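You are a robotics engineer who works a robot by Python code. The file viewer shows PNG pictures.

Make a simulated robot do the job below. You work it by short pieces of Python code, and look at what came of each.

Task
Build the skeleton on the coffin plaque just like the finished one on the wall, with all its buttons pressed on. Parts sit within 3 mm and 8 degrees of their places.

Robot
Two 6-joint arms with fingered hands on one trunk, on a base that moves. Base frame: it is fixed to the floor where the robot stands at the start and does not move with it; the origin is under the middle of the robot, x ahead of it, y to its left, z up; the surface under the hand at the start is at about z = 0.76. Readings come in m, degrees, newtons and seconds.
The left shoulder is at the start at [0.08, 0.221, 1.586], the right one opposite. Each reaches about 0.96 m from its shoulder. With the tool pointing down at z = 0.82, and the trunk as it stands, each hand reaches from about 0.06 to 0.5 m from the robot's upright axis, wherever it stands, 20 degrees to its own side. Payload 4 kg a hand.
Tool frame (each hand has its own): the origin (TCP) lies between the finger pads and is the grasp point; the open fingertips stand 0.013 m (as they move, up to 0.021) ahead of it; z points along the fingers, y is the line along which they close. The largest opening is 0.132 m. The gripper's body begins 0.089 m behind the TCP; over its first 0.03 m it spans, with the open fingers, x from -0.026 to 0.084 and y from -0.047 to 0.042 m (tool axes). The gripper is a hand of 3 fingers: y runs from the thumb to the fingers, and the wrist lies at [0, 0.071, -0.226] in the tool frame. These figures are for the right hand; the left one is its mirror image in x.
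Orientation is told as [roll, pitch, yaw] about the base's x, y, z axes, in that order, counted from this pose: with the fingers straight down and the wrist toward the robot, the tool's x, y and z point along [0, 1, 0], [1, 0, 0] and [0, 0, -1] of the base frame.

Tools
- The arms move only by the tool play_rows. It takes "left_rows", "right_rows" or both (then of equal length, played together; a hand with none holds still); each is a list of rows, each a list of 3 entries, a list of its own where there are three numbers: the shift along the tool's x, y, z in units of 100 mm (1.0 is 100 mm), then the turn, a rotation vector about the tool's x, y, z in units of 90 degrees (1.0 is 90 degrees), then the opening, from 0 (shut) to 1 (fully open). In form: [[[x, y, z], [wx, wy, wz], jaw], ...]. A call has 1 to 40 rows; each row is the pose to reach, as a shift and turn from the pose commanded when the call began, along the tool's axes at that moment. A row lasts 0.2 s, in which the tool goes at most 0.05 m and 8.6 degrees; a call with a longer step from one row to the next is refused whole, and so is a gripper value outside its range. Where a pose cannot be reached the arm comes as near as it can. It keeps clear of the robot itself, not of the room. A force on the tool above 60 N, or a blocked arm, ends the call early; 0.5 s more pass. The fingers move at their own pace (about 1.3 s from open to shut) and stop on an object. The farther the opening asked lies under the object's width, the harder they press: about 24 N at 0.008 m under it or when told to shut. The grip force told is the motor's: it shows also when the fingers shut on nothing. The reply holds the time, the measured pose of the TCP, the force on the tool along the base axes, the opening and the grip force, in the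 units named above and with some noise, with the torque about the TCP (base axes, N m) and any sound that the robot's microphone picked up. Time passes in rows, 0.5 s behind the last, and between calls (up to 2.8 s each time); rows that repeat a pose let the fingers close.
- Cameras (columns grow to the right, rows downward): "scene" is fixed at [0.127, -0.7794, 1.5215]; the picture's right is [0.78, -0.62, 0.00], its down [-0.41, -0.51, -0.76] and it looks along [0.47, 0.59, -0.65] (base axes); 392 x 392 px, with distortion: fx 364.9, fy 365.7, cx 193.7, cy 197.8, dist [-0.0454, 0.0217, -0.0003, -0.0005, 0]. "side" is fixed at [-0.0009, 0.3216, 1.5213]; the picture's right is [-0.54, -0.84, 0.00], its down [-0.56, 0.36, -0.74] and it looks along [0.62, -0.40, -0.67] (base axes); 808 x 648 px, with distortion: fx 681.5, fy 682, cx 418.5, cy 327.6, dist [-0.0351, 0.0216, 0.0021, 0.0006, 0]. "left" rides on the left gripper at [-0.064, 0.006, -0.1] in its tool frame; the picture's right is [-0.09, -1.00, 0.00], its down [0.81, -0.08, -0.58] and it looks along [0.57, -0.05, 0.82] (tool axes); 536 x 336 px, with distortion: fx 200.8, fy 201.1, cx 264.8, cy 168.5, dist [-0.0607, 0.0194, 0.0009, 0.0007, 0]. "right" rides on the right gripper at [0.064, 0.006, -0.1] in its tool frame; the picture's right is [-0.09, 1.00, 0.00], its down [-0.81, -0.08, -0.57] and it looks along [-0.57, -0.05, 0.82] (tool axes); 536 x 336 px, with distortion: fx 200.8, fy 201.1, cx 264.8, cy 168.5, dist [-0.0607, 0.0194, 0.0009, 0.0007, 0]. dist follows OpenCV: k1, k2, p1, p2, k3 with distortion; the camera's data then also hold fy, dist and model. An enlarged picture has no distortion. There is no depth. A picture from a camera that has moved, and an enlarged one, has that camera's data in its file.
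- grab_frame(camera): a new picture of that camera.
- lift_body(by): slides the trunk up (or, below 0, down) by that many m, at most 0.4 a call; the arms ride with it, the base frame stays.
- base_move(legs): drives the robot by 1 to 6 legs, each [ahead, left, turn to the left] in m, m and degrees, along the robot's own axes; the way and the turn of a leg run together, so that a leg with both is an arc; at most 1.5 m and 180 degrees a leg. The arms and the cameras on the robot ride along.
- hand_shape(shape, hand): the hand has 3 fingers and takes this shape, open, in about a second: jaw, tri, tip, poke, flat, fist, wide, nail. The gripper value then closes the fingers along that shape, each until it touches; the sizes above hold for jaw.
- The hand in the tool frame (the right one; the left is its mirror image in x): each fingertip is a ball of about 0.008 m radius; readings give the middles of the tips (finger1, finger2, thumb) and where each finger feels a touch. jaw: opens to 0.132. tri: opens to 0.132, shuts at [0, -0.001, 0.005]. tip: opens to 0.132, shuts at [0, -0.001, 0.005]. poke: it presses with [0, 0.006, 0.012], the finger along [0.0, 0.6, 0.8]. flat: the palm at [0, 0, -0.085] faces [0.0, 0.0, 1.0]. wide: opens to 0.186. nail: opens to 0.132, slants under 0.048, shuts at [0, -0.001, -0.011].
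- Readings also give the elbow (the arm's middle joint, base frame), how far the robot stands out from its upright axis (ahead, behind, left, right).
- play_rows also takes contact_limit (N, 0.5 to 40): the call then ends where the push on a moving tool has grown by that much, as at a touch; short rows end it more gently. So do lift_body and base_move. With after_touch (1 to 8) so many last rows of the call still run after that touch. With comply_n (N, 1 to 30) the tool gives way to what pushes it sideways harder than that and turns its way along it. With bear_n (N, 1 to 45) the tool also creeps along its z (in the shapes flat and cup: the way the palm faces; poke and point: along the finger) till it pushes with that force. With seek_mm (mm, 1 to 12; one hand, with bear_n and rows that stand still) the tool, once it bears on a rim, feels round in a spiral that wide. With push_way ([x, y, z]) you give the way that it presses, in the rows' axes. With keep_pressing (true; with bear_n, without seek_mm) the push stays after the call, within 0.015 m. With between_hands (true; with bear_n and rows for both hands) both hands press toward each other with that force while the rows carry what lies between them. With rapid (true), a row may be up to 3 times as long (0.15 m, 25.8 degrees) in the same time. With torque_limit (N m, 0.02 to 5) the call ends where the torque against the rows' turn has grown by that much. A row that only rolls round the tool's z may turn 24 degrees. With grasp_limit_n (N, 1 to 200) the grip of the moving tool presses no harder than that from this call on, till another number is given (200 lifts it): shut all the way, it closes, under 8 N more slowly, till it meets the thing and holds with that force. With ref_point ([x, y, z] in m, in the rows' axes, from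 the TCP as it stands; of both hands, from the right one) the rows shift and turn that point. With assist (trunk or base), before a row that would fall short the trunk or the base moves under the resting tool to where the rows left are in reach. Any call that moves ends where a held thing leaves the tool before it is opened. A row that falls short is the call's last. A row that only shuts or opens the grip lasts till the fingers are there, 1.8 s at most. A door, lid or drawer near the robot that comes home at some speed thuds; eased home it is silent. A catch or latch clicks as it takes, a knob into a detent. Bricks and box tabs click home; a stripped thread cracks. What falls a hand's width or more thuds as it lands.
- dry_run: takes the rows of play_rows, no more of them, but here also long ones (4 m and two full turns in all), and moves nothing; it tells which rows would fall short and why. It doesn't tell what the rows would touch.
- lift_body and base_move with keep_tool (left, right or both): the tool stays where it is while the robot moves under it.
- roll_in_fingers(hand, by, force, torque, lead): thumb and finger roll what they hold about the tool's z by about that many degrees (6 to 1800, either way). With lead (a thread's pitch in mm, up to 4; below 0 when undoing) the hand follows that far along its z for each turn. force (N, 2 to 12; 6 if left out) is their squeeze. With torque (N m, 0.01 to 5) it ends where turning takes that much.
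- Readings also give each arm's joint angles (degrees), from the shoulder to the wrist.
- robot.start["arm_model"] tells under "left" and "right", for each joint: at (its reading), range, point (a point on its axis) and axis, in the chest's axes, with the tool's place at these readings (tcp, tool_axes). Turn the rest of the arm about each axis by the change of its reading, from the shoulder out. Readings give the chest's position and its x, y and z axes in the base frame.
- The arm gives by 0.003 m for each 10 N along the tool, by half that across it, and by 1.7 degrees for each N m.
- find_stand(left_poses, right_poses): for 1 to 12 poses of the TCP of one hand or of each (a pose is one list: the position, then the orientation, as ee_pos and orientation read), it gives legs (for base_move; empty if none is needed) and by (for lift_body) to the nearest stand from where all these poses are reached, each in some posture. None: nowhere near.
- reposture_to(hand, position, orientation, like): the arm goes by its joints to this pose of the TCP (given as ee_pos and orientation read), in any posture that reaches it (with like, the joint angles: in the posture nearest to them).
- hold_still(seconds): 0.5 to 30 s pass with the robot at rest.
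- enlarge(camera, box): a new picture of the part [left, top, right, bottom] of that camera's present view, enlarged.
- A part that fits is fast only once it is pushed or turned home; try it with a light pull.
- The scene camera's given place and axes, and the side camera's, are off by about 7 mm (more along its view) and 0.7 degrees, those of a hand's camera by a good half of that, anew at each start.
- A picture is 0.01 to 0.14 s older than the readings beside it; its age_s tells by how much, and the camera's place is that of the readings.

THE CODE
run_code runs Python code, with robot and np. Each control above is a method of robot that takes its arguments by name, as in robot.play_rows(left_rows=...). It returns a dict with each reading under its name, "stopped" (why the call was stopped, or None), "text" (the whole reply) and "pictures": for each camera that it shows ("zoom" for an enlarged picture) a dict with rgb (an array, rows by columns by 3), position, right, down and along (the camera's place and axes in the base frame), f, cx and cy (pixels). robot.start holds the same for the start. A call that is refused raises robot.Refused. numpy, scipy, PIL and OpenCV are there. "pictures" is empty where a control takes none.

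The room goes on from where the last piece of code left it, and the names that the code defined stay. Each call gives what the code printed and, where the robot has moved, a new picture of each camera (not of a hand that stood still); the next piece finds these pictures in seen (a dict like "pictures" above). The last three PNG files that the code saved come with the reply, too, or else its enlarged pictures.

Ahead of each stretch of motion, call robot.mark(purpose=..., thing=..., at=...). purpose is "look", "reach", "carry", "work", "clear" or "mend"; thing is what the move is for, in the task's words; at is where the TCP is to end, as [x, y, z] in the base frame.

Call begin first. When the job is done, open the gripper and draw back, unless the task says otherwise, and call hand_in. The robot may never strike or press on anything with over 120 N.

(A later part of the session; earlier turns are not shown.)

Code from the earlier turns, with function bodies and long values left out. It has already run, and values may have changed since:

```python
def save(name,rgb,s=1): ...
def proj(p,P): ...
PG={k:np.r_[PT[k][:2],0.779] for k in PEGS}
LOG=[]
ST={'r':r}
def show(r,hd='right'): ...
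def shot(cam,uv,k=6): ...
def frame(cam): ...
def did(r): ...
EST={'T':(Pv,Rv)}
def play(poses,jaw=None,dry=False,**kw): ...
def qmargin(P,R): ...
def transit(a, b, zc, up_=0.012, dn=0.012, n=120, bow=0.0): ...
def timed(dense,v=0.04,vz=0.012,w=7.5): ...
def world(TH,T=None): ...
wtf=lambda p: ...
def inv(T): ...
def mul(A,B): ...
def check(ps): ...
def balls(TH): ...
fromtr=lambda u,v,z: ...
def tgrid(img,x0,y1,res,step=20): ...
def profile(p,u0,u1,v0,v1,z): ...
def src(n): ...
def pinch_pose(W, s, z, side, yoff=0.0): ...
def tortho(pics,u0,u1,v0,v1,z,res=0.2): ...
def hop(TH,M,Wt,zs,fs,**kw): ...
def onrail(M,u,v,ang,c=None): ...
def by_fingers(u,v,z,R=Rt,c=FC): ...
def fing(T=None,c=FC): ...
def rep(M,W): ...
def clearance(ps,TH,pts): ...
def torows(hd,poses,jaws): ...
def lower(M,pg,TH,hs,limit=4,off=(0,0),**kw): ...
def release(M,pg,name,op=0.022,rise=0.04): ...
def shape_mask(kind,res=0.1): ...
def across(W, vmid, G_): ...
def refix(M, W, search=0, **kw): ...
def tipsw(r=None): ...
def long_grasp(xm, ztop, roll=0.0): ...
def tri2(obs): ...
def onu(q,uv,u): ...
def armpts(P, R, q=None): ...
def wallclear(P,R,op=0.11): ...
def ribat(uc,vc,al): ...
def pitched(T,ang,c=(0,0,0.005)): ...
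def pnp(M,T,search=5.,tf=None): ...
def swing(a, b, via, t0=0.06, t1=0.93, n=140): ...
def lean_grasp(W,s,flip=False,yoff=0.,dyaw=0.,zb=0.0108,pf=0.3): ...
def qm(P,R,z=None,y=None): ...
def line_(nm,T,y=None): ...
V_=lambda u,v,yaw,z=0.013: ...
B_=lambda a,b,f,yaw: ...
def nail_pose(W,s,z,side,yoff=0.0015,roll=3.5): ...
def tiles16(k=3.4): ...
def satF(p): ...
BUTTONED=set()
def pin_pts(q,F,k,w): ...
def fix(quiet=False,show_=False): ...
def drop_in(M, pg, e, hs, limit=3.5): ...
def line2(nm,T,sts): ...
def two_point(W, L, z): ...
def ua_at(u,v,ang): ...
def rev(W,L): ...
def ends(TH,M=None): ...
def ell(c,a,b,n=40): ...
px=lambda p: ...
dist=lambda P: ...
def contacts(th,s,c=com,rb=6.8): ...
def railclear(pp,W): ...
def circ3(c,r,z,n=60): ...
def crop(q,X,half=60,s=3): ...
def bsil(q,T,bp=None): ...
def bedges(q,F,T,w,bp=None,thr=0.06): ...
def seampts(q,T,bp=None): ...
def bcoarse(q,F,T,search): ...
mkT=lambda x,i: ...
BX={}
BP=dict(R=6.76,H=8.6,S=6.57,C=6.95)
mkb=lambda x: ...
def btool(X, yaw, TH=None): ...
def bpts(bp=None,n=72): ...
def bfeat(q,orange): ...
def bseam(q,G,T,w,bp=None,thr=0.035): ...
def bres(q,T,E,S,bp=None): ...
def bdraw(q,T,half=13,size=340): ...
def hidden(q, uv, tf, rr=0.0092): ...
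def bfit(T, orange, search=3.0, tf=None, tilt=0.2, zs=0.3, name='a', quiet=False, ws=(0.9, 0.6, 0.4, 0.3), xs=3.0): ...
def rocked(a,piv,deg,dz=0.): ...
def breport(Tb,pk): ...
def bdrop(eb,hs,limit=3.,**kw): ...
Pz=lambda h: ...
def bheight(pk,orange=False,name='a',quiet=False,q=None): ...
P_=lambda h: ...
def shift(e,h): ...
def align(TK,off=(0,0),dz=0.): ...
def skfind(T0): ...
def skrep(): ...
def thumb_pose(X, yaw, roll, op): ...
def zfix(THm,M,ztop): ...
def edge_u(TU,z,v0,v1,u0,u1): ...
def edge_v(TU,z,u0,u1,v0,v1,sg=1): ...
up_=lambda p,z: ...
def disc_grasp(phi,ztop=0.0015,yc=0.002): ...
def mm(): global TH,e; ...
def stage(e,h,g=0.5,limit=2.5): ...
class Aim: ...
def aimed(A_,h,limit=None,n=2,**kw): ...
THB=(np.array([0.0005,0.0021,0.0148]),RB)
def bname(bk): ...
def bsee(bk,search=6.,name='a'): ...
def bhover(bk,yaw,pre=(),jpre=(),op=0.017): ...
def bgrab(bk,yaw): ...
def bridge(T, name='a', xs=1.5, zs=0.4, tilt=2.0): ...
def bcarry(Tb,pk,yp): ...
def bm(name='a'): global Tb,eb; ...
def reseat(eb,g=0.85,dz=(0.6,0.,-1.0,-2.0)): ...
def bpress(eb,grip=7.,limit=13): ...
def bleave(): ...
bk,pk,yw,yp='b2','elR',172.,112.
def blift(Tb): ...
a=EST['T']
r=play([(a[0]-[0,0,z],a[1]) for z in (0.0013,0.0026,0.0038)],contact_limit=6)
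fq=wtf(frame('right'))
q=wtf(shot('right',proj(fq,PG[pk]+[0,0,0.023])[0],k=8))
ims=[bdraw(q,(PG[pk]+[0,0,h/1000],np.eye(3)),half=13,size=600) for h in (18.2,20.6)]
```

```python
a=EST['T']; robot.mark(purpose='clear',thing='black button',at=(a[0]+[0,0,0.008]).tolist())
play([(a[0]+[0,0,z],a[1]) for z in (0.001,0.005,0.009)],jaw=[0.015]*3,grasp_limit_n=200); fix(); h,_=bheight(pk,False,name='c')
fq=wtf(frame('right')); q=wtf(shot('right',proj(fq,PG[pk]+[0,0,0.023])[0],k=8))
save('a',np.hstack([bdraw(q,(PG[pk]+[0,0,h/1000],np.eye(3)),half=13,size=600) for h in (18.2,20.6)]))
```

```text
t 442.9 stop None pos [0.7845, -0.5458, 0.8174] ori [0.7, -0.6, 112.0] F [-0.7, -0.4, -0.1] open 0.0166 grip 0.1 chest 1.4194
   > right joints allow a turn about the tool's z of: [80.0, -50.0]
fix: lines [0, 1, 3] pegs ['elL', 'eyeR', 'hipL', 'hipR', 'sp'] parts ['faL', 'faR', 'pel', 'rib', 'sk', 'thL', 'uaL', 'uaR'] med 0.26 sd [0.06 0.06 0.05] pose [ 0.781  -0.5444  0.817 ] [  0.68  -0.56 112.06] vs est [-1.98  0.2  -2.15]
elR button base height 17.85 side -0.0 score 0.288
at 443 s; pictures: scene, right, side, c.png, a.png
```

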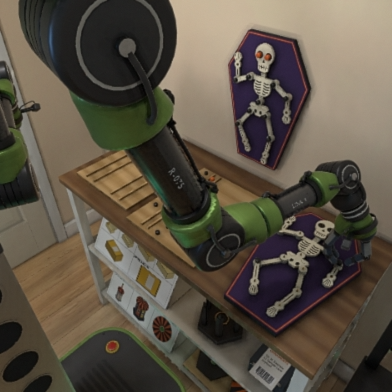

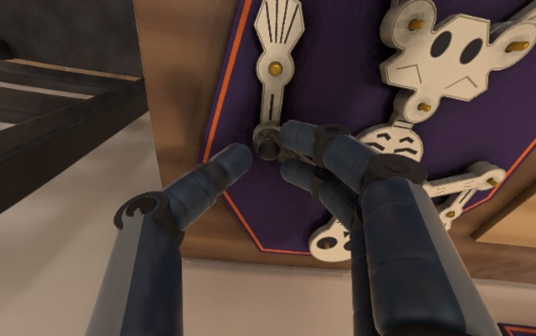

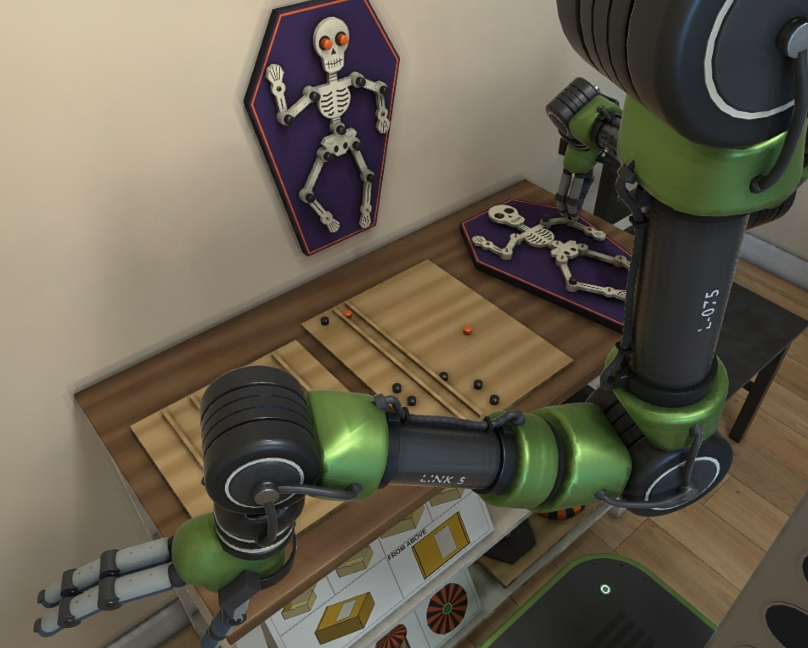

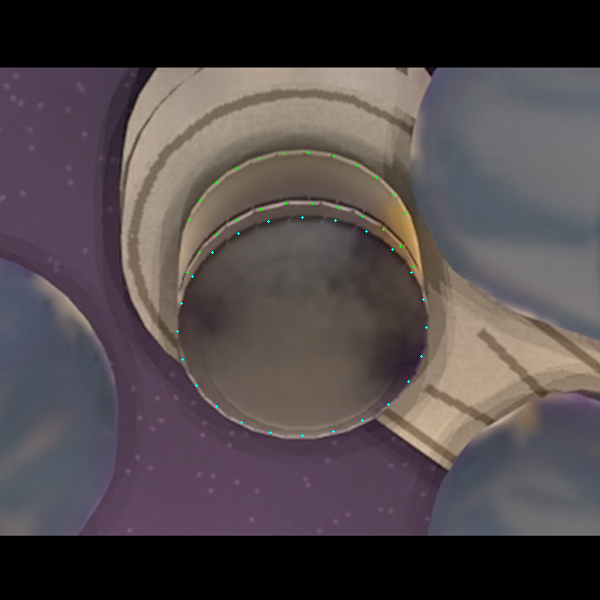

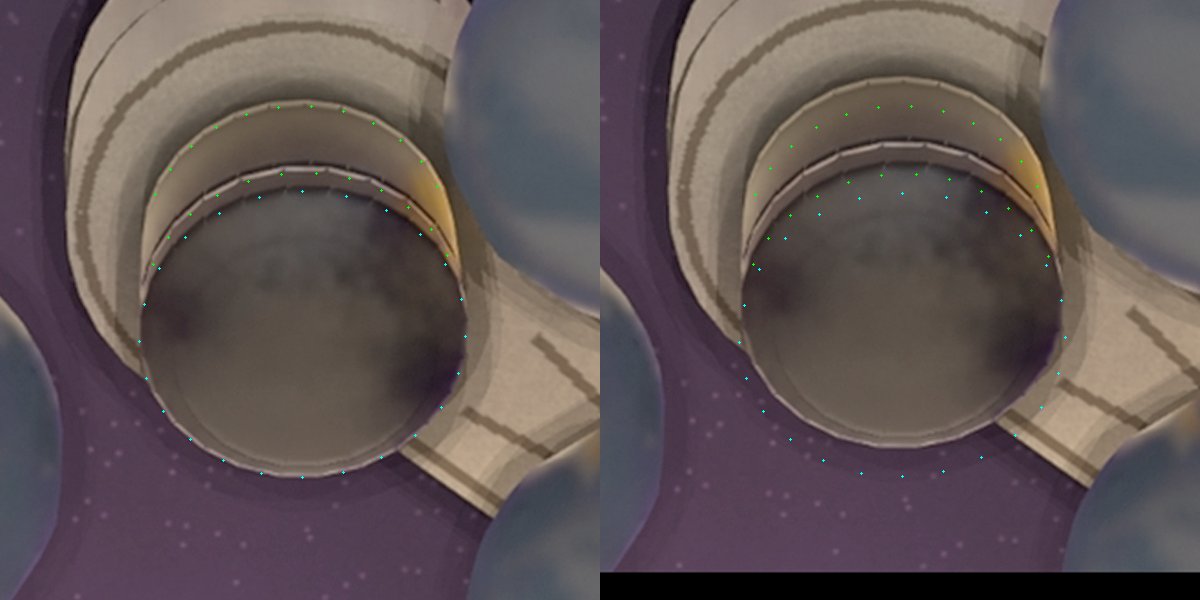

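```python
a=EST['T']; P=np.r_[(PG[pk]-a[1]@[0,0.0032,0])[:2],a[0][2]]+[-0.0008,0,0]
print(np.round((P-a[0])*1000,2))
robot.mark(purpose='work',thing='black button',at=[P[0],P[1],0.8125])
r=play([(P,a[1])]*8,jaw=[0]*8,bear_n=18); print('snap' in r['text'])
```

```text
[ 1.51 -0.68  0.  ]
t 444.6 stop None pos [0.7858, -0.547, 0.8144] ori [0.5, -0.5, 112.0] F [-2.1, -0.2, 17.6] open 0.0001 grip 4.9 chest 1.4193
   > left_mean force: [-0.24, 0.01, 0.0]
   > right_mean force: [-1.02, 0.08, 8.38]
   > right_touch: [[0.0073, 0.0034, 0.0116], [-0.0064, 0.0036, 0.0101], [-0.0003, -0.0015, 0.0082]]
   > right joints allow a turn about the tool's z of: [100.0, -50.0]
   > heard: snap
True
at 445 s; pictures: scene, right, side
```

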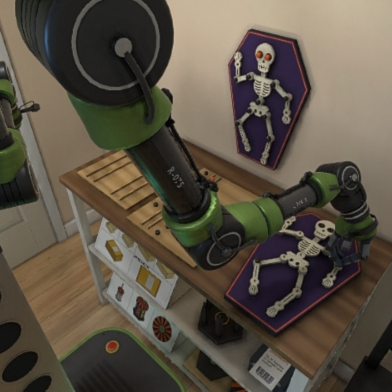

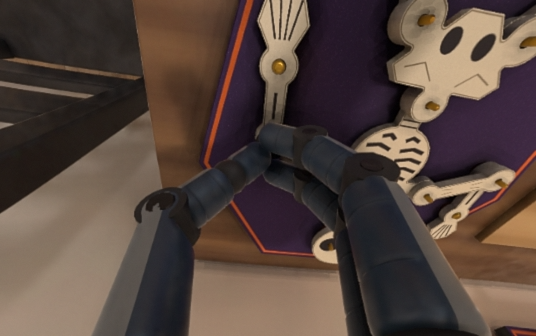

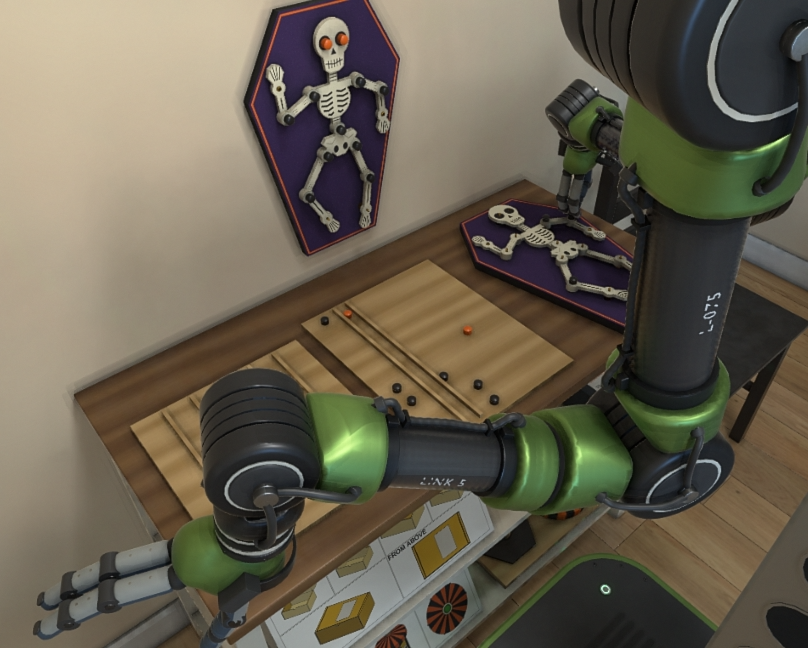

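```python
BUTTONED.add(pk); fix()
bk,pk,yw,yp='o1','eyeR',165.,130.
for y in (110,120,130,140): 
    b=btool(PG[pk]+[0,0,0.021],y); print(y,round(qmargin(*b),1),wallclear(*b,op=0.02))
for y in (150,160,170): print(y,round(qmargin(*btool(BX[bk],y)),1))
G=btool(BX[bk],yw); ps=timed(transit(EST['T'],(G[0]+[0,0,0.017],G[1]),0.832),v=0.046); check(ps)
```

```text
fix: lines [0, 1, 3] pegs ['elL', 'eyeR', 'hipR', 'shL', 'sp'] parts ['faL', 'faR', 'pel', 'rib', 'sk', 'uaL', 'uaR'] med 0.22 sd [0.07 0.06 0.06] pose [ 0.7829 -0.5456  0.8139] [  0.52  -0.39 111.97] vs est [ 0.63  0.02 -0.19]
110 36.3 69.6
120 44.8 68.8
130 51.9 68.3
140 43.5 67.4
150 37.2
160 43.2
170 48.1
rows 14 margin 37.1 end 43.8 max tilt 1.3 | every row is in reach
at 445 s; pictures: scene, side, 3328_zoom.png, 3329_zoom.png, 3330_zoom.png
```

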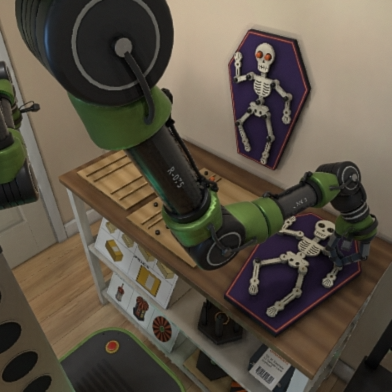

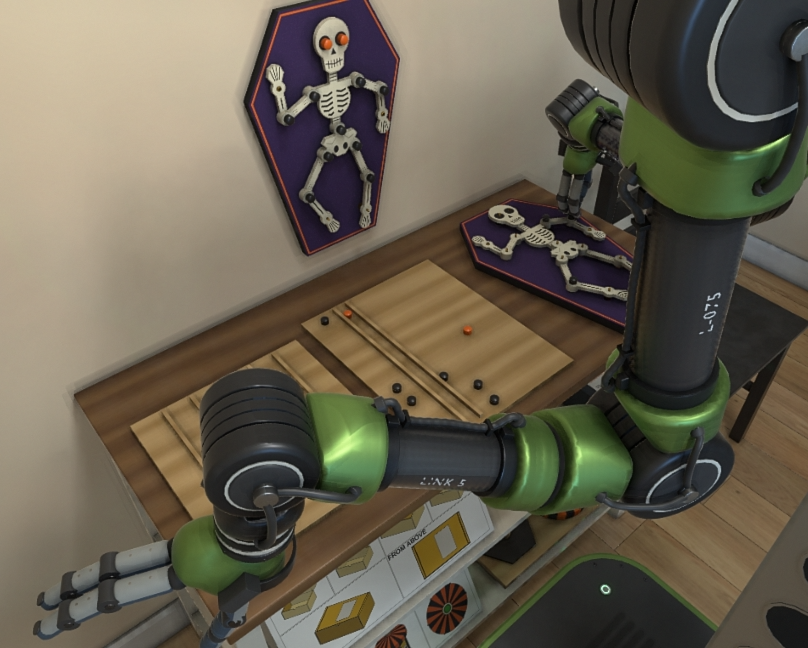

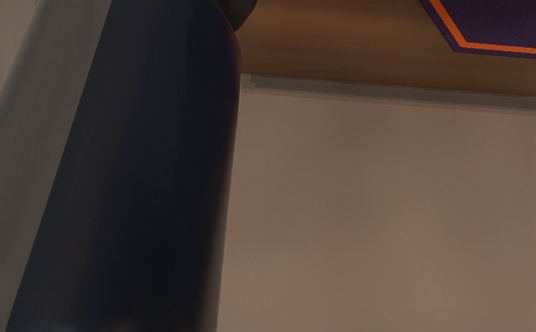

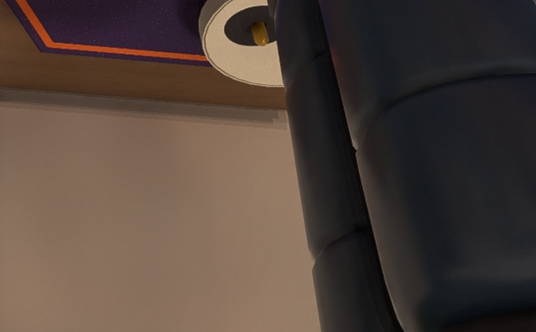

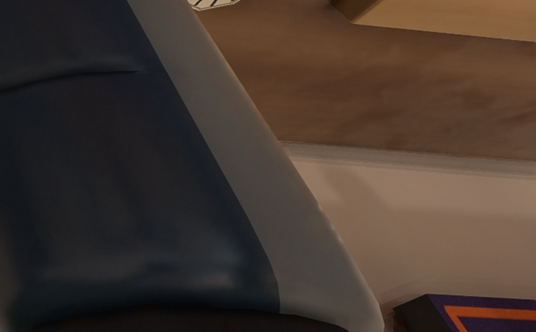

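```python
def brise():
    a=EST['T']; BUTTONED.add(pk); robot.mark(purpose='clear',thing=bname(bk),at=(a[0]+[0,0,0.016]).tolist())
    play([(a[0]+[0,0,z],a[1]) for z in (0.006,0.016)],jaw=[0.005,0.017],grasp_limit_n=200); fix(); return bheight(pk,bk[0]=='o',name='c')[0]
bk,pk='b2','elR'; brise()
bk,pk,yw,yp='o1','eyeR',160.,130.
Tb=bhover(bk,yw)
```

```text
t 445.8 stop None pos [0.7844, -0.5458, 0.8199] ori [0.8, -0.6, 111.9] F [-0.5, 0.9, 0.0] open 0.0181 grip 0.0 chest 1.4197
   > right joints allow a turn about the tool's z of: [80.0, -50.0]
fix: lines [0, 1, 3] pegs ['elL', 'eyeR', 'hipL', 'hipR', 'sp'] parts ['faL', 'faR', 'pel', 'sk', 'thL', 'uaL', 'uaR'] med 0.24 sd [0.06 0.06 0.05] pose [ 0.7816 -0.545   0.8207] [  0.69  -0.59 112.04] vs est [ 0.1  -0.64  1.3 ]
elR button base height 18.4 side -0.0 score 0.296
rows 13 margin 35.5 end 40.7 max tilt 1.3 | every row is in reach
t 448.9 stop None pos [0.6479, -0.1964, 0.8021] ori [0.0, -1.4, 159.8] F [0.0, 0.0, 0.3] open 0.0176 grip 0.1 chest 1.4188
   > right joints allow a turn about the tool's z of: [70.0, -40.0]
button: score 0 edge 56 seam 59 inl 0.97 base [ 0.42  0.44 30.47] axis [0.2 1.3] sd [0.05 0.12 0.28 0.18 0.19]
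hand is off by [-1.25  0.37 -1.29]
at 449 s; pictures: scene, right, side, c.png, a.png
```

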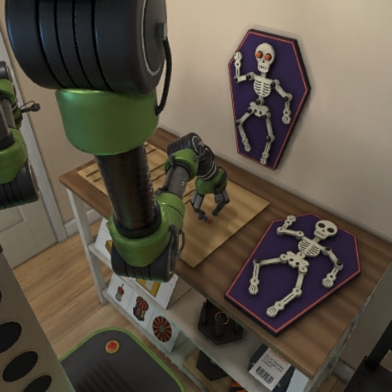

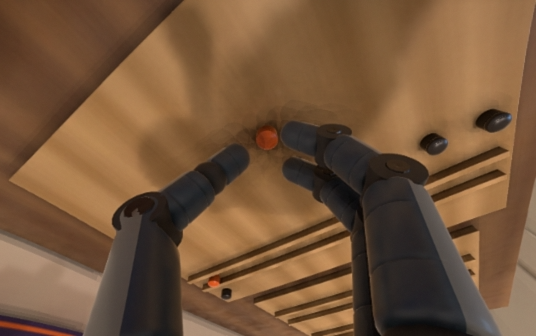

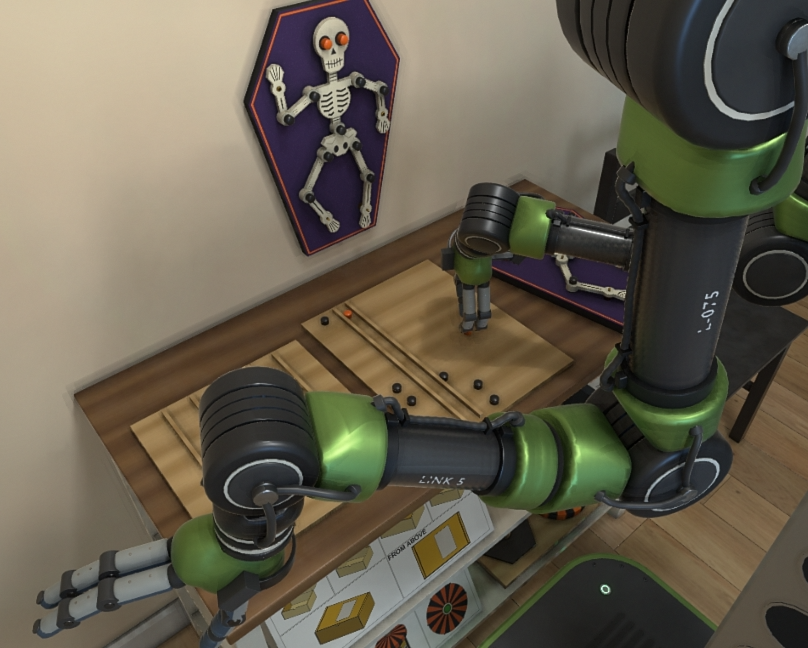

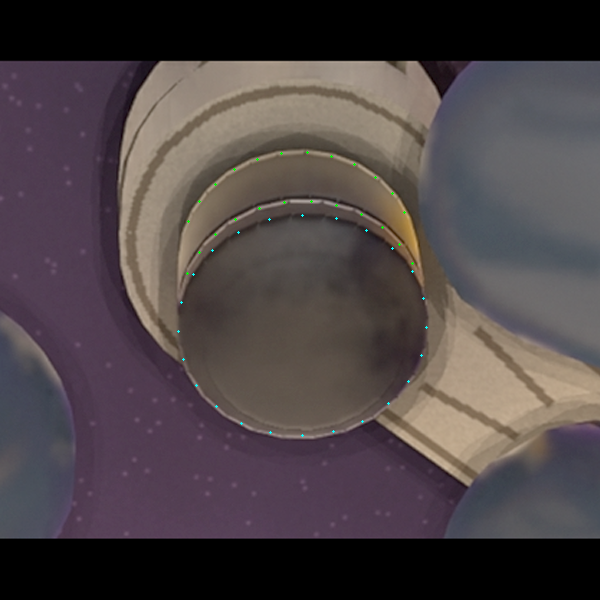

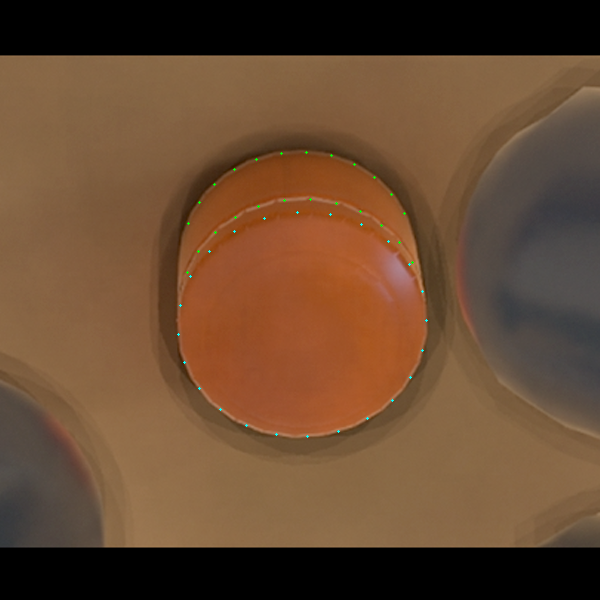

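```python
Tb=bgrab(bk,yw); Tb,ok=blift(Tb); print(ok)
```

```text
t 450.4 stop None pos [0.6494, -0.1967, 0.7876] ori [-0.1, -1.4, 159.8] F [0.6, 0.1, 0.3] open 0.0176 grip 0.0 chest 1.4188
   > right joints allow a turn about the tool's z of: [70.0, -40.0]
t 452.4 stop None pos [0.65, -0.1981, 0.7856] ori [-0.1, -1.4, 159.8] F [-0.7, -0.4, 2.3] open 0.0013 grip 1.5 chest 1.4188
   > left_mean force: [0.06, -0.29, 0.16]
   > right_mean force: [0.23, 0.12, 1.04]
   > right_touch: [[0.007, 0.0058, 0.0072], [-0.0061, 0.0062, 0.0084], [-0.0017, -0.0045, 0.0073]]
   > right joints allow a turn about the tool's z of: [80.0, -40.0]
button: score 0 edge 17 seam 24 inl 0.98 base [ 0.1   2.43 14.73] axis [0.3 1. ] sd [0.26 0.05 0.47 1.36 0.9 ]
balls in part [[11.1, -7.3, 7.8], [-12.4, -5.9, 9.2], [0.0, 14.0, 10.7]]
t 453.3 stop None pos [0.6499, -0.198, 0.7923] ori [-0.1, -1.4, 159.8] F [1.4, 0.1, -0.3] open 0.0014 grip 1.4 chest 1.4188
   > right_touch: [[0.0072, 0.006, 0.0076], [-0.0062, 0.0061, 0.0089], [0.0004, -0.0031, 0.0077]]
   > right joints allow a turn about the tool's z of: [70.0, -40.0]
button: score 0 edge 16 seam 2 inl 0.67 base [ 1.79  0.54 15.27] axis [-3.   2.2] sd [0.94 0.15 1.48 2.61 2.04]
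balls in part [[9.8, -9.0, 8.0], [-13.6, -7.4, 10.9], [-1.2, 10.6, 11.1]]
True
at 453 s; pictures: scene, right, side, a.png, b.png
```

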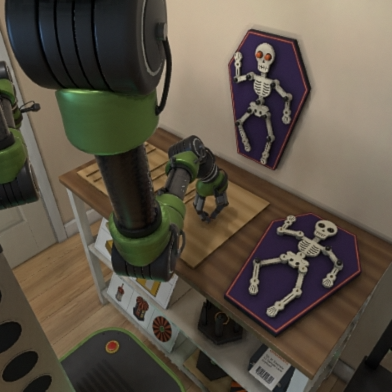

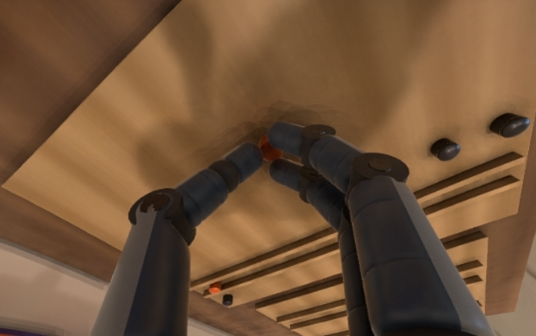

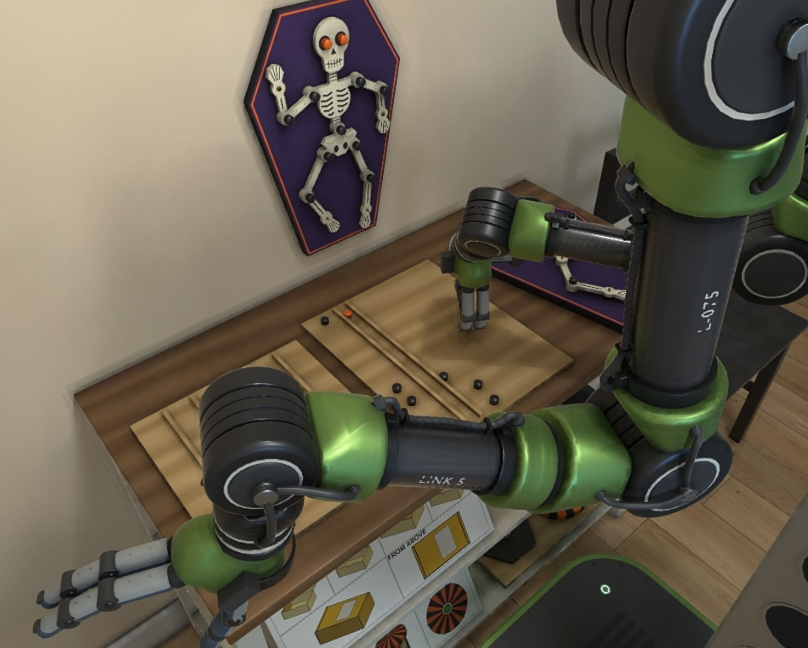

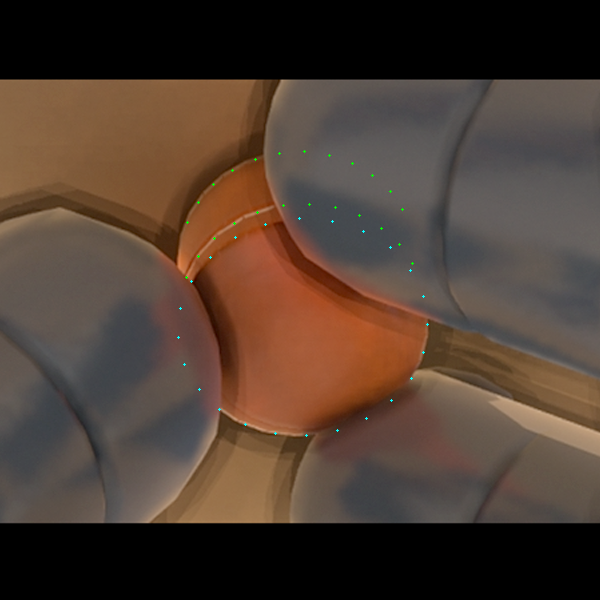

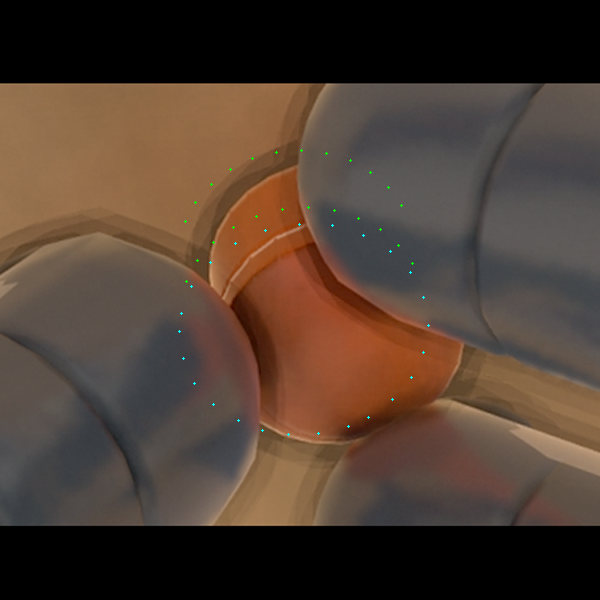

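```python
T0=(np.array([0.0001,0.00243,0.01473]),THB[1])
Tb=bfit(T0,True,search=0,zs=2.,tilt=3,name='b'); balls(Tb); Tb2=bridge(Tb,name='a',zs=1.2,tilt=3.)
print(ST['r']['right_fingertips'],LOG[-2]['right_fingertips'])
for r in LOG:
    if r['t'] in (412.7,430.7,435.3): print(r['right_fingertips'],r['right_touch'])
```

```text
button: score 0 edge 17 seam 25 inl 0.95 base [ 0.63  2.31 15.87] axis [-3.5  4. ] sd [0.23 0.05 0.42 1.55 1.07]
balls in part [[11.1, -7.0, 8.6], [-12.4, -5.2, 11.6], [0.1, 12.7, 11.2]]
ridge fit n 25 inl 1.0 base [ 0.63  2.29 15.86] axis [-3.6  4.2] change [-0.01 -0.    0.    0.23 -0.13]
[[0.0112, 0.0099, 0.0071], [-0.0124, 0.0083, 0.0054], [0.0, -0.0096, 0.0038]] [[0.0112, 0.0099, 0.0071], [-0.0123, 0.0085, 0.0056], [0.0002, -0.0114, 0.0038]]
[[0.0122, 0.0123, 0.0051], [-0.0117, 0.0077, 0.0048], [-0.0001, -0.0115, 0.0045]] [[0.0058, 0.0074, 0.0066], [-0.0051, 0.0064, 0.0059], [0.001, -0.0022, 0.0057]]
[[0.0121, 0.0108, 0.0048], [-0.012, 0.0101, 0.0053], [0.0003, -0.0121, 0.0033]] [[0.0075, 0.0065, 0.0058], [-0.0051, 0.0072, 0.0056], [0.0005, -0.0031, 0.0059]]
[[0.0121, 0.0108, 0.0048], [-0.012, 0.0101, 0.0053], [0.0003, -0.0121, 0.0033]] [[0.0064, 0.0069, 0.0069], [-0.0053, 0.0069, 0.0061], [0.0009, -0.0034, 0.0065]]
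at 453 s; pictures: b.png, a.png
```

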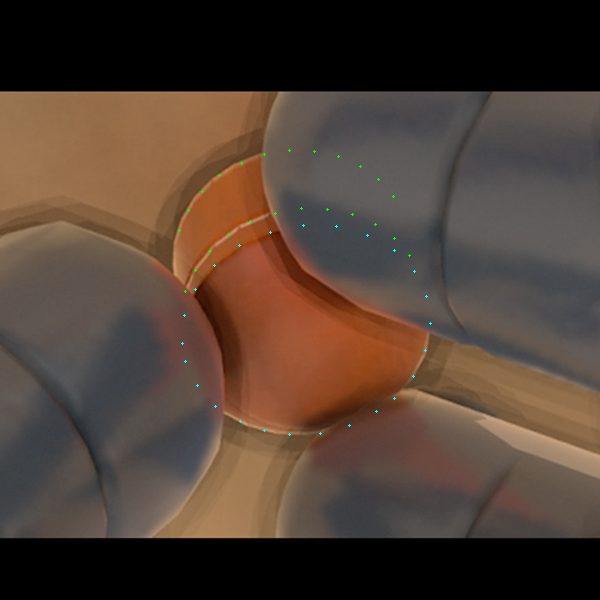

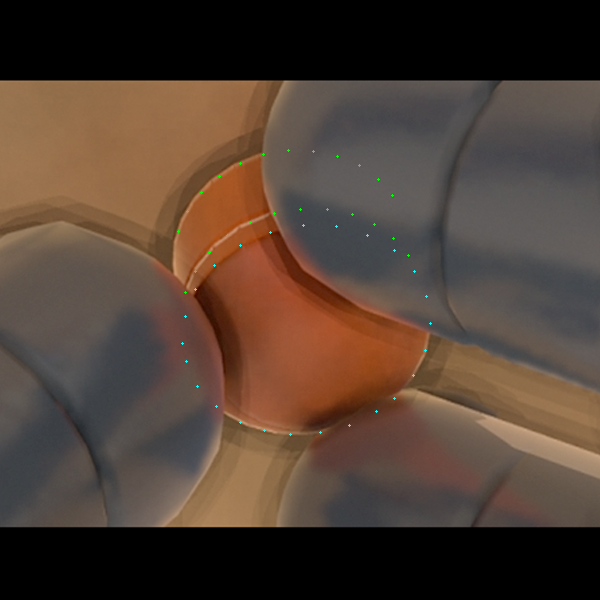

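```python
show(did(robot.hold_still(seconds=1.5))); Tb=bfit(Tb,True,search=0,zs=2.,tilt=5,name='b'); balls(Tb)
```

```text
t 454.8 stop None pos [0.6502, -0.1978, 0.7924] ori [-0.1, -1.4, 159.8] F [-1.0, -0.3, -0.3] open 0.0004 grip 1.8 chest 1.4188
   > left_mean force: [0.08, 0.01, 0.04]
   > right_mean force: [0.02, 0.36, -0.11]
button: score 0 edge 1 seam 1 inl 1.0 base [-0.37  3.12 15.7 ] axis [-3.7  4.1] sd [1.26 0.45 1.82 4.99 4.96]
balls in part [[12.7, -3.2, 10.6], [-11.3, -4.4, 11.4], [1.1, 12.5, 10.4]]
at 455 s; pictures: scene, side, b.png
```

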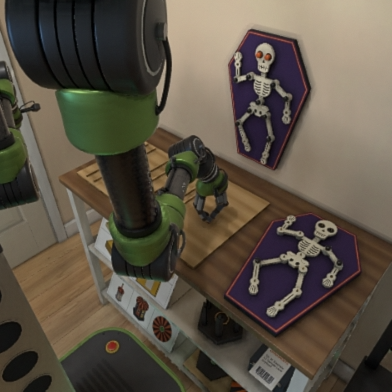

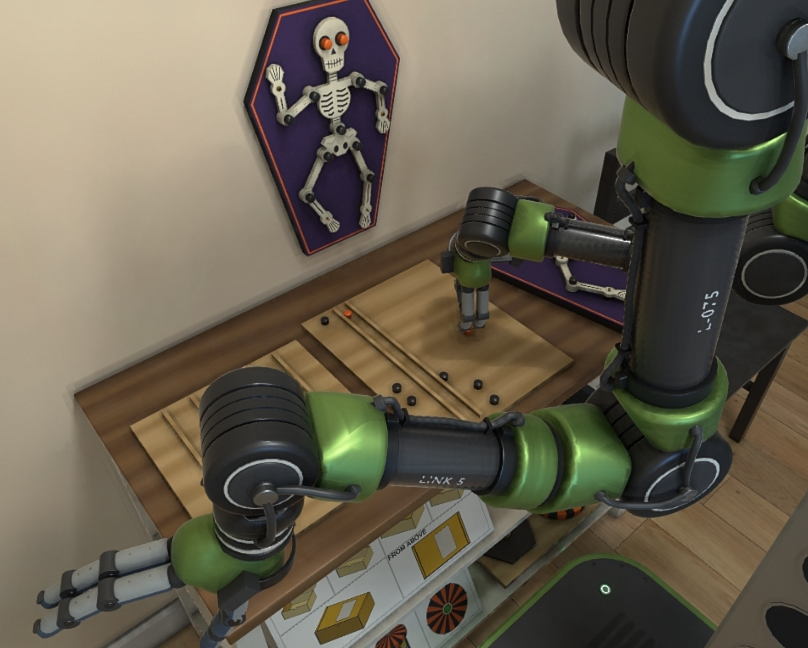

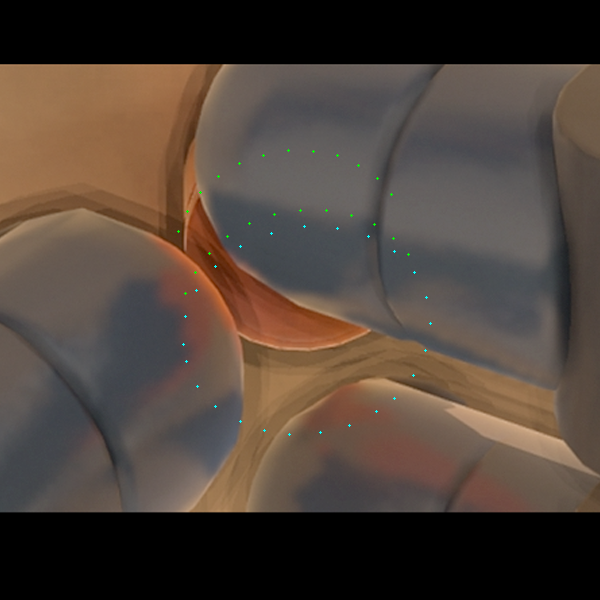

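```python
a=EST['T']; robot.mark(purpose='mend',thing='orange button',at=btool(BX[bk],yw)[0].tolist())
play([(a[0]+[0,0,0.001],a[1])],jaw=[0.017],grasp_limit_n=200)
Tb=bfit(mul(inv(EST['T']),(BX[bk],np.eye(3))),True,search=4.,zs=3.,name=None); Tb=bfit(Tb,True,search=0,zs=3.,name='a'); print(np.round((BX[bk]-world(Tb)[0])*1000,2))
```

```text
t 455.7 stop None pos [0.6502, -0.1968, 0.7946] ori [-0.1, -1.4, 159.8] F [-0.1, 0.0, 1.0] open 0.0192 grip 0.1 chest 1.4188
   > right joints allow a turn about the tool's z of: [70.0, -40.0]
button: score 0.24 edge 40 seam 53 inl 0.99 base [ 0.51  3.93 23.66] axis [-0.   1.4] sd [0.06 0.14 0.29 0.18 0.19]
button: score 0 edge 41 seam 52 inl 0.98 base [ 0.48  3.92 23.72] axis [0.  1.4] sd [0.06 0.14 0.29 0.18 0.19]
[1.32 0.62 1.07]
at 456 s; pictures: scene, right, side, a.png
```

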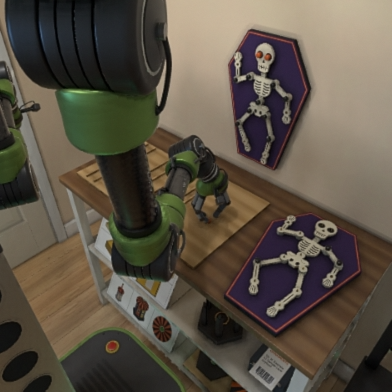

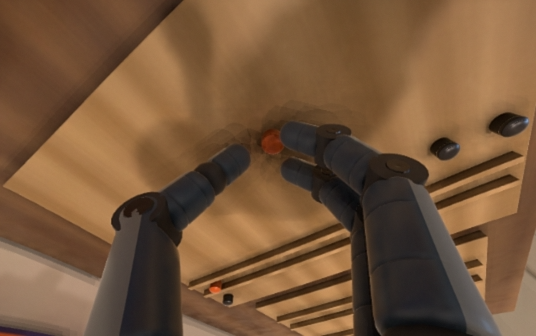

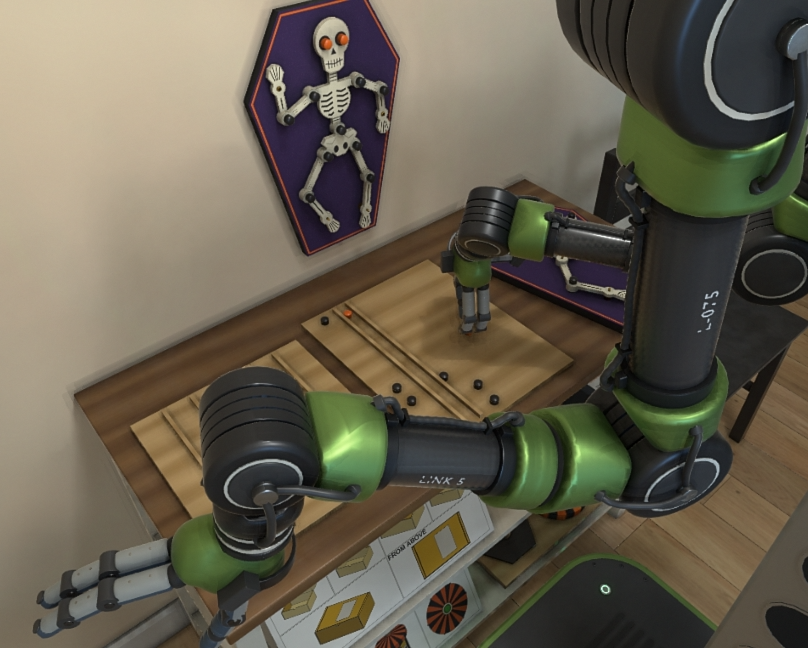

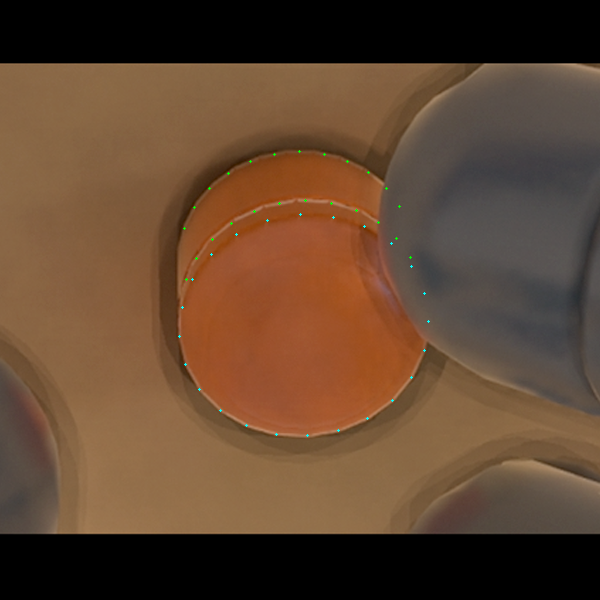

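```python
d=BX[bk]-world(Tb)[0]; EST['T']=(EST['T'][0]+d,EST['T'][1])
G=btool(BX[bk],yw); G=(G[0],EST['T'][1])
play([(G[0]+[0,0,z],G[1]) for z in (0.005,0.002,0.0,-0.0015,-0.003,-0.004)],jaw=[0.017,0.015,0.013,0.013,0.013,0.013],contact_limit=2.5)
Tb=bfit(THB,True,search=2.,zs=2.,tilt=0.3,name=None,quiet=True); Tb=bfit(Tb,True,search=0,zs=2.,tilt=0.3); print(ST['r']['right_fingertips'])
for r in LOG:
    if 405<r['t']<413 or 427<r['t']<431: print(r['t'],r['right_ee_pos'],r['right_contact_force'],r['right_opening'],r['right_grasp_force'],r.get('right_touch'))
```

```text
t 457.5 stop stopped in row 6 (right hand): the force on the tool changed by as much as was asked; the commanded pose now lies on the row's line, as far along as the tool got pos [0.6476, -0.1962, 0.7835] ori [-0.1, -1.4, 159.8] F [-0.9, 0.3, 0.9] open 0.0131 grip 0.1 chest 1.4188
   > right_touch: [-, -, [0.0009, -0.0163, 0.0135]]
   > right joints allow a turn about the tool's z of: [80.0, -40.0]
   > stopped in row 6 (right hand): the force on the tool changed by as much as was asked; the commanded pose now lies on the row's line, as far along as the tool got
button: score 0 edge 46 seam 43 inl 0.98 base [-0.03  2.58 13.32] axis [0.2 1.3] sd [0.15 0.03 0.26 0.29 0.26]
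[[0.011, 0.0135, 0.0055], [-0.0116, 0.0139, 0.0049], [0.0001, -0.0156, 0.0037]]
407.9 [0.6533, -0.1409, 0.8005] [0.3, 0.6, 0.1] 0.0172 0.0 None
409.3 [0.6514, -0.1378, 0.7835] [0.6, 1.2, -0.3] 0.0172 0.1 None
411.1 [0.6515, -0.1377, 0.7839] [1.3, 0.1, 1.3] 0.0039 1.2 [[0.0064, 0.0088, 0.0057], [-0.0054, 0.0065, 0.006], [-0.0002, -0.0076, 0.0095]]
411.9 [0.6513, -0.1385, 0.7877] [0.5, 0.1, 0.1] 0.0034 1.9 [[0.0062, 0.0081, 0.0069], [-0.0049, 0.0056, 0.0058], [0.0, -0.0028, 0.0051]]
412.7 [0.6522, -0.1386, 0.7905] [-0.1, -0.6, 0.3] 0.0034 1.6 [[0.0058, 0.0074, 0.0066], [-0.0051, 0.0064, 0.0059], [0.001, -0.0022, 0.0057]]
427.1 [0.6121, -0.1388, 0.8022] [-0.8, -0.5, 0.9] 0.018 0.1 None
428.3 [0.6132, -0.1371, 0.7848] [0.1, -0.6, -0.6] 0.018 0.0 None
429.8 [0.615, -0.1364, 0.7856] [0.9, 0.2, 1.4] 0.0043 1.1 [[0.0075, 0.0054, 0.0057], [-0.0052, 0.0063, 0.0062], [0.0006, -0.0091, 0.0108]]
430.7 [0.6123, -0.1365, 0.7908] [0.3, 0.3, 0.0] 0.0044 2.2 [[0.0075, 0.0065, 0.0058], [-0.0051, 0.0072, 0.0056], [0.0005, -0.0031, 0.0059]]
at 458 s; pictures: scene, right, side, a.png
```

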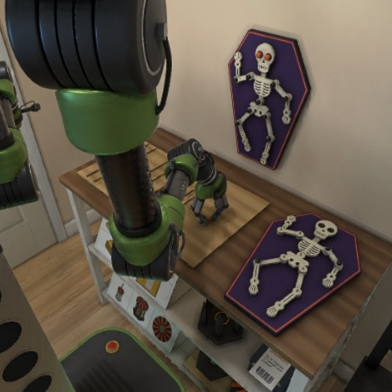

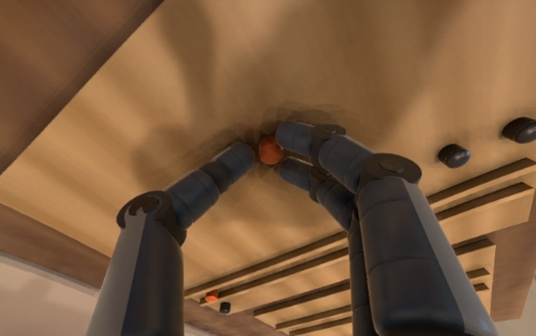

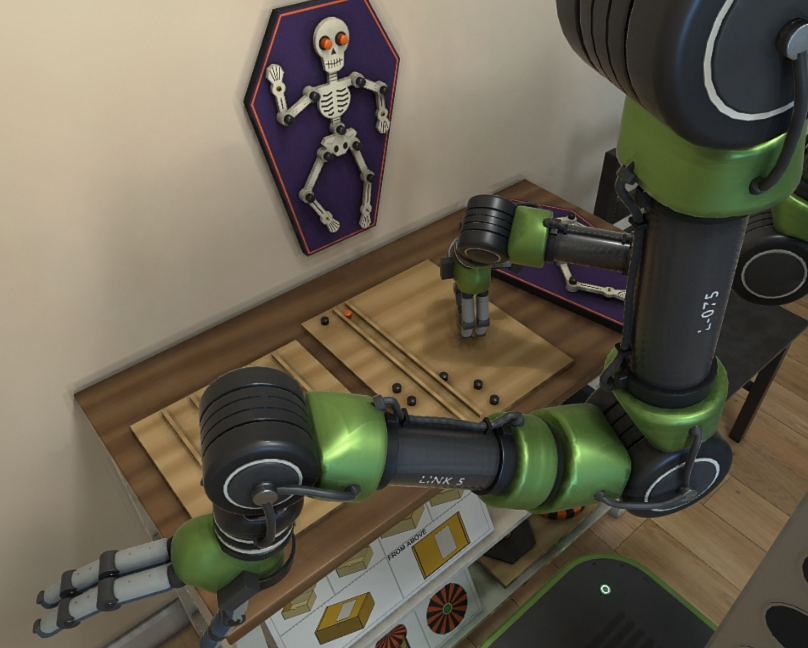

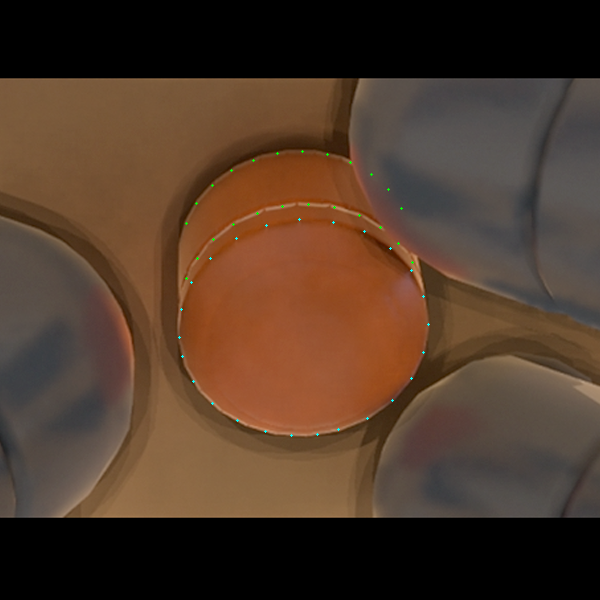

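```python
def bshut():
    a=EST['T']; play([a]*3,jaw=[0,0,0],bear_n=2.5,grasp_limit_n=1.6); o=bk[0]=='o'
    Tb=bfit(THB,o,search=0,zs=2.,tilt=2,name=None,quiet=True,ws=(1.4,0.9,0.6,0.4)); Tb=bfit(Tb,o,search=0,zs=2.,tilt=2); balls(Tb); return Tb
def blift(Tb):
    o=bk[0]=='o'; robot.mark(purpose='carry',thing=bname(bk),at=btool(PG[pk]+[0,0,0.018],yp)[0].tolist())
    a=EST['T']; play([(a[0]+[0,0,z],a[1]) for z in (0.003,0.008)]); EST['T']=(EST['T'][0]-[0,0,0.0012],EST['T'][1])
    Tb=bfit(Tb,o,search=0,zs=2.,tilt=5,name=None,quiet=True,ws=(1.2,0.9,0.6,0.4)); Tb=bfit(Tb,o,search=0,zs=2.,tilt=5,name='b'); balls(Tb)
    tt=ST['r'].get('right_touch'); ok=bool(tt) and all(t is not None for t in tt) and np.mean([t[2] for t in tt])<0.0073 and np.degrees(np.arccos(-Tb[1][2,2]))<6
    return Tb,ok
Tb=bshut(); Tb,ok=blift(Tb); print(ok)
```

```text
t 458.8 stop None pos [0.6472, -0.1967, 0.7836] ori [-0.1, -1.4, 159.8] F [-0.4, -0.9, 0.6] open 0.0043 grip 1.2 chest 1.4187
   > left_mean force: [-0.21, 0.03, 0.03]
   > right_mean force: [0.38, -0.14, 1.7]
   > right_touch: [[0.0061, 0.006, 0.0057], [-0.0048, 0.0061, 0.0061], [0.0001, -0.006, 0.0088]]
   > right joints allow a turn about the tool's z of: [80.0, -40.0]
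button: score 0 edge 26 seam 22 inl 0.96 base [-0.62  2.02 13.64] axis [0.5 1.9] sd [0.24 0.05 0.43 1.3  0.8 ]
balls in part [[13.0, -6.5, 8.4], [-11.8, -9.4, 8.7], [0.7, 13.4, 9.4]]
t 459.6 stop None pos [0.6484, -0.1968, 0.7918] ori [-0.1, -1.4, 159.8] F [-0.9, -0.8, 0.0] open 0.0046 grip 1.6 chest 1.4188
   > right_touch: [[0.0057, 0.0055, 0.0062], [-0.0041, 0.0077, 0.0055], [0.0001, -0.0048, 0.0065]]
   > right joints allow a turn about the tool's z of: [70.0, -40.0]
button: score 0 edge 23 seam 23 inl 0.93 base [-0.55  1.92 13.78] axis [-0.1  3.3] sd [0.26 0.05 0.46 1.83 1.25]
balls in part [[13.1, -6.4, 8.5], [-11.7, -9.3, 9.3], [0.8, 13.6, 9.2]]
True
at 460 s; pictures: scene, right, side, a.png, b.png
```

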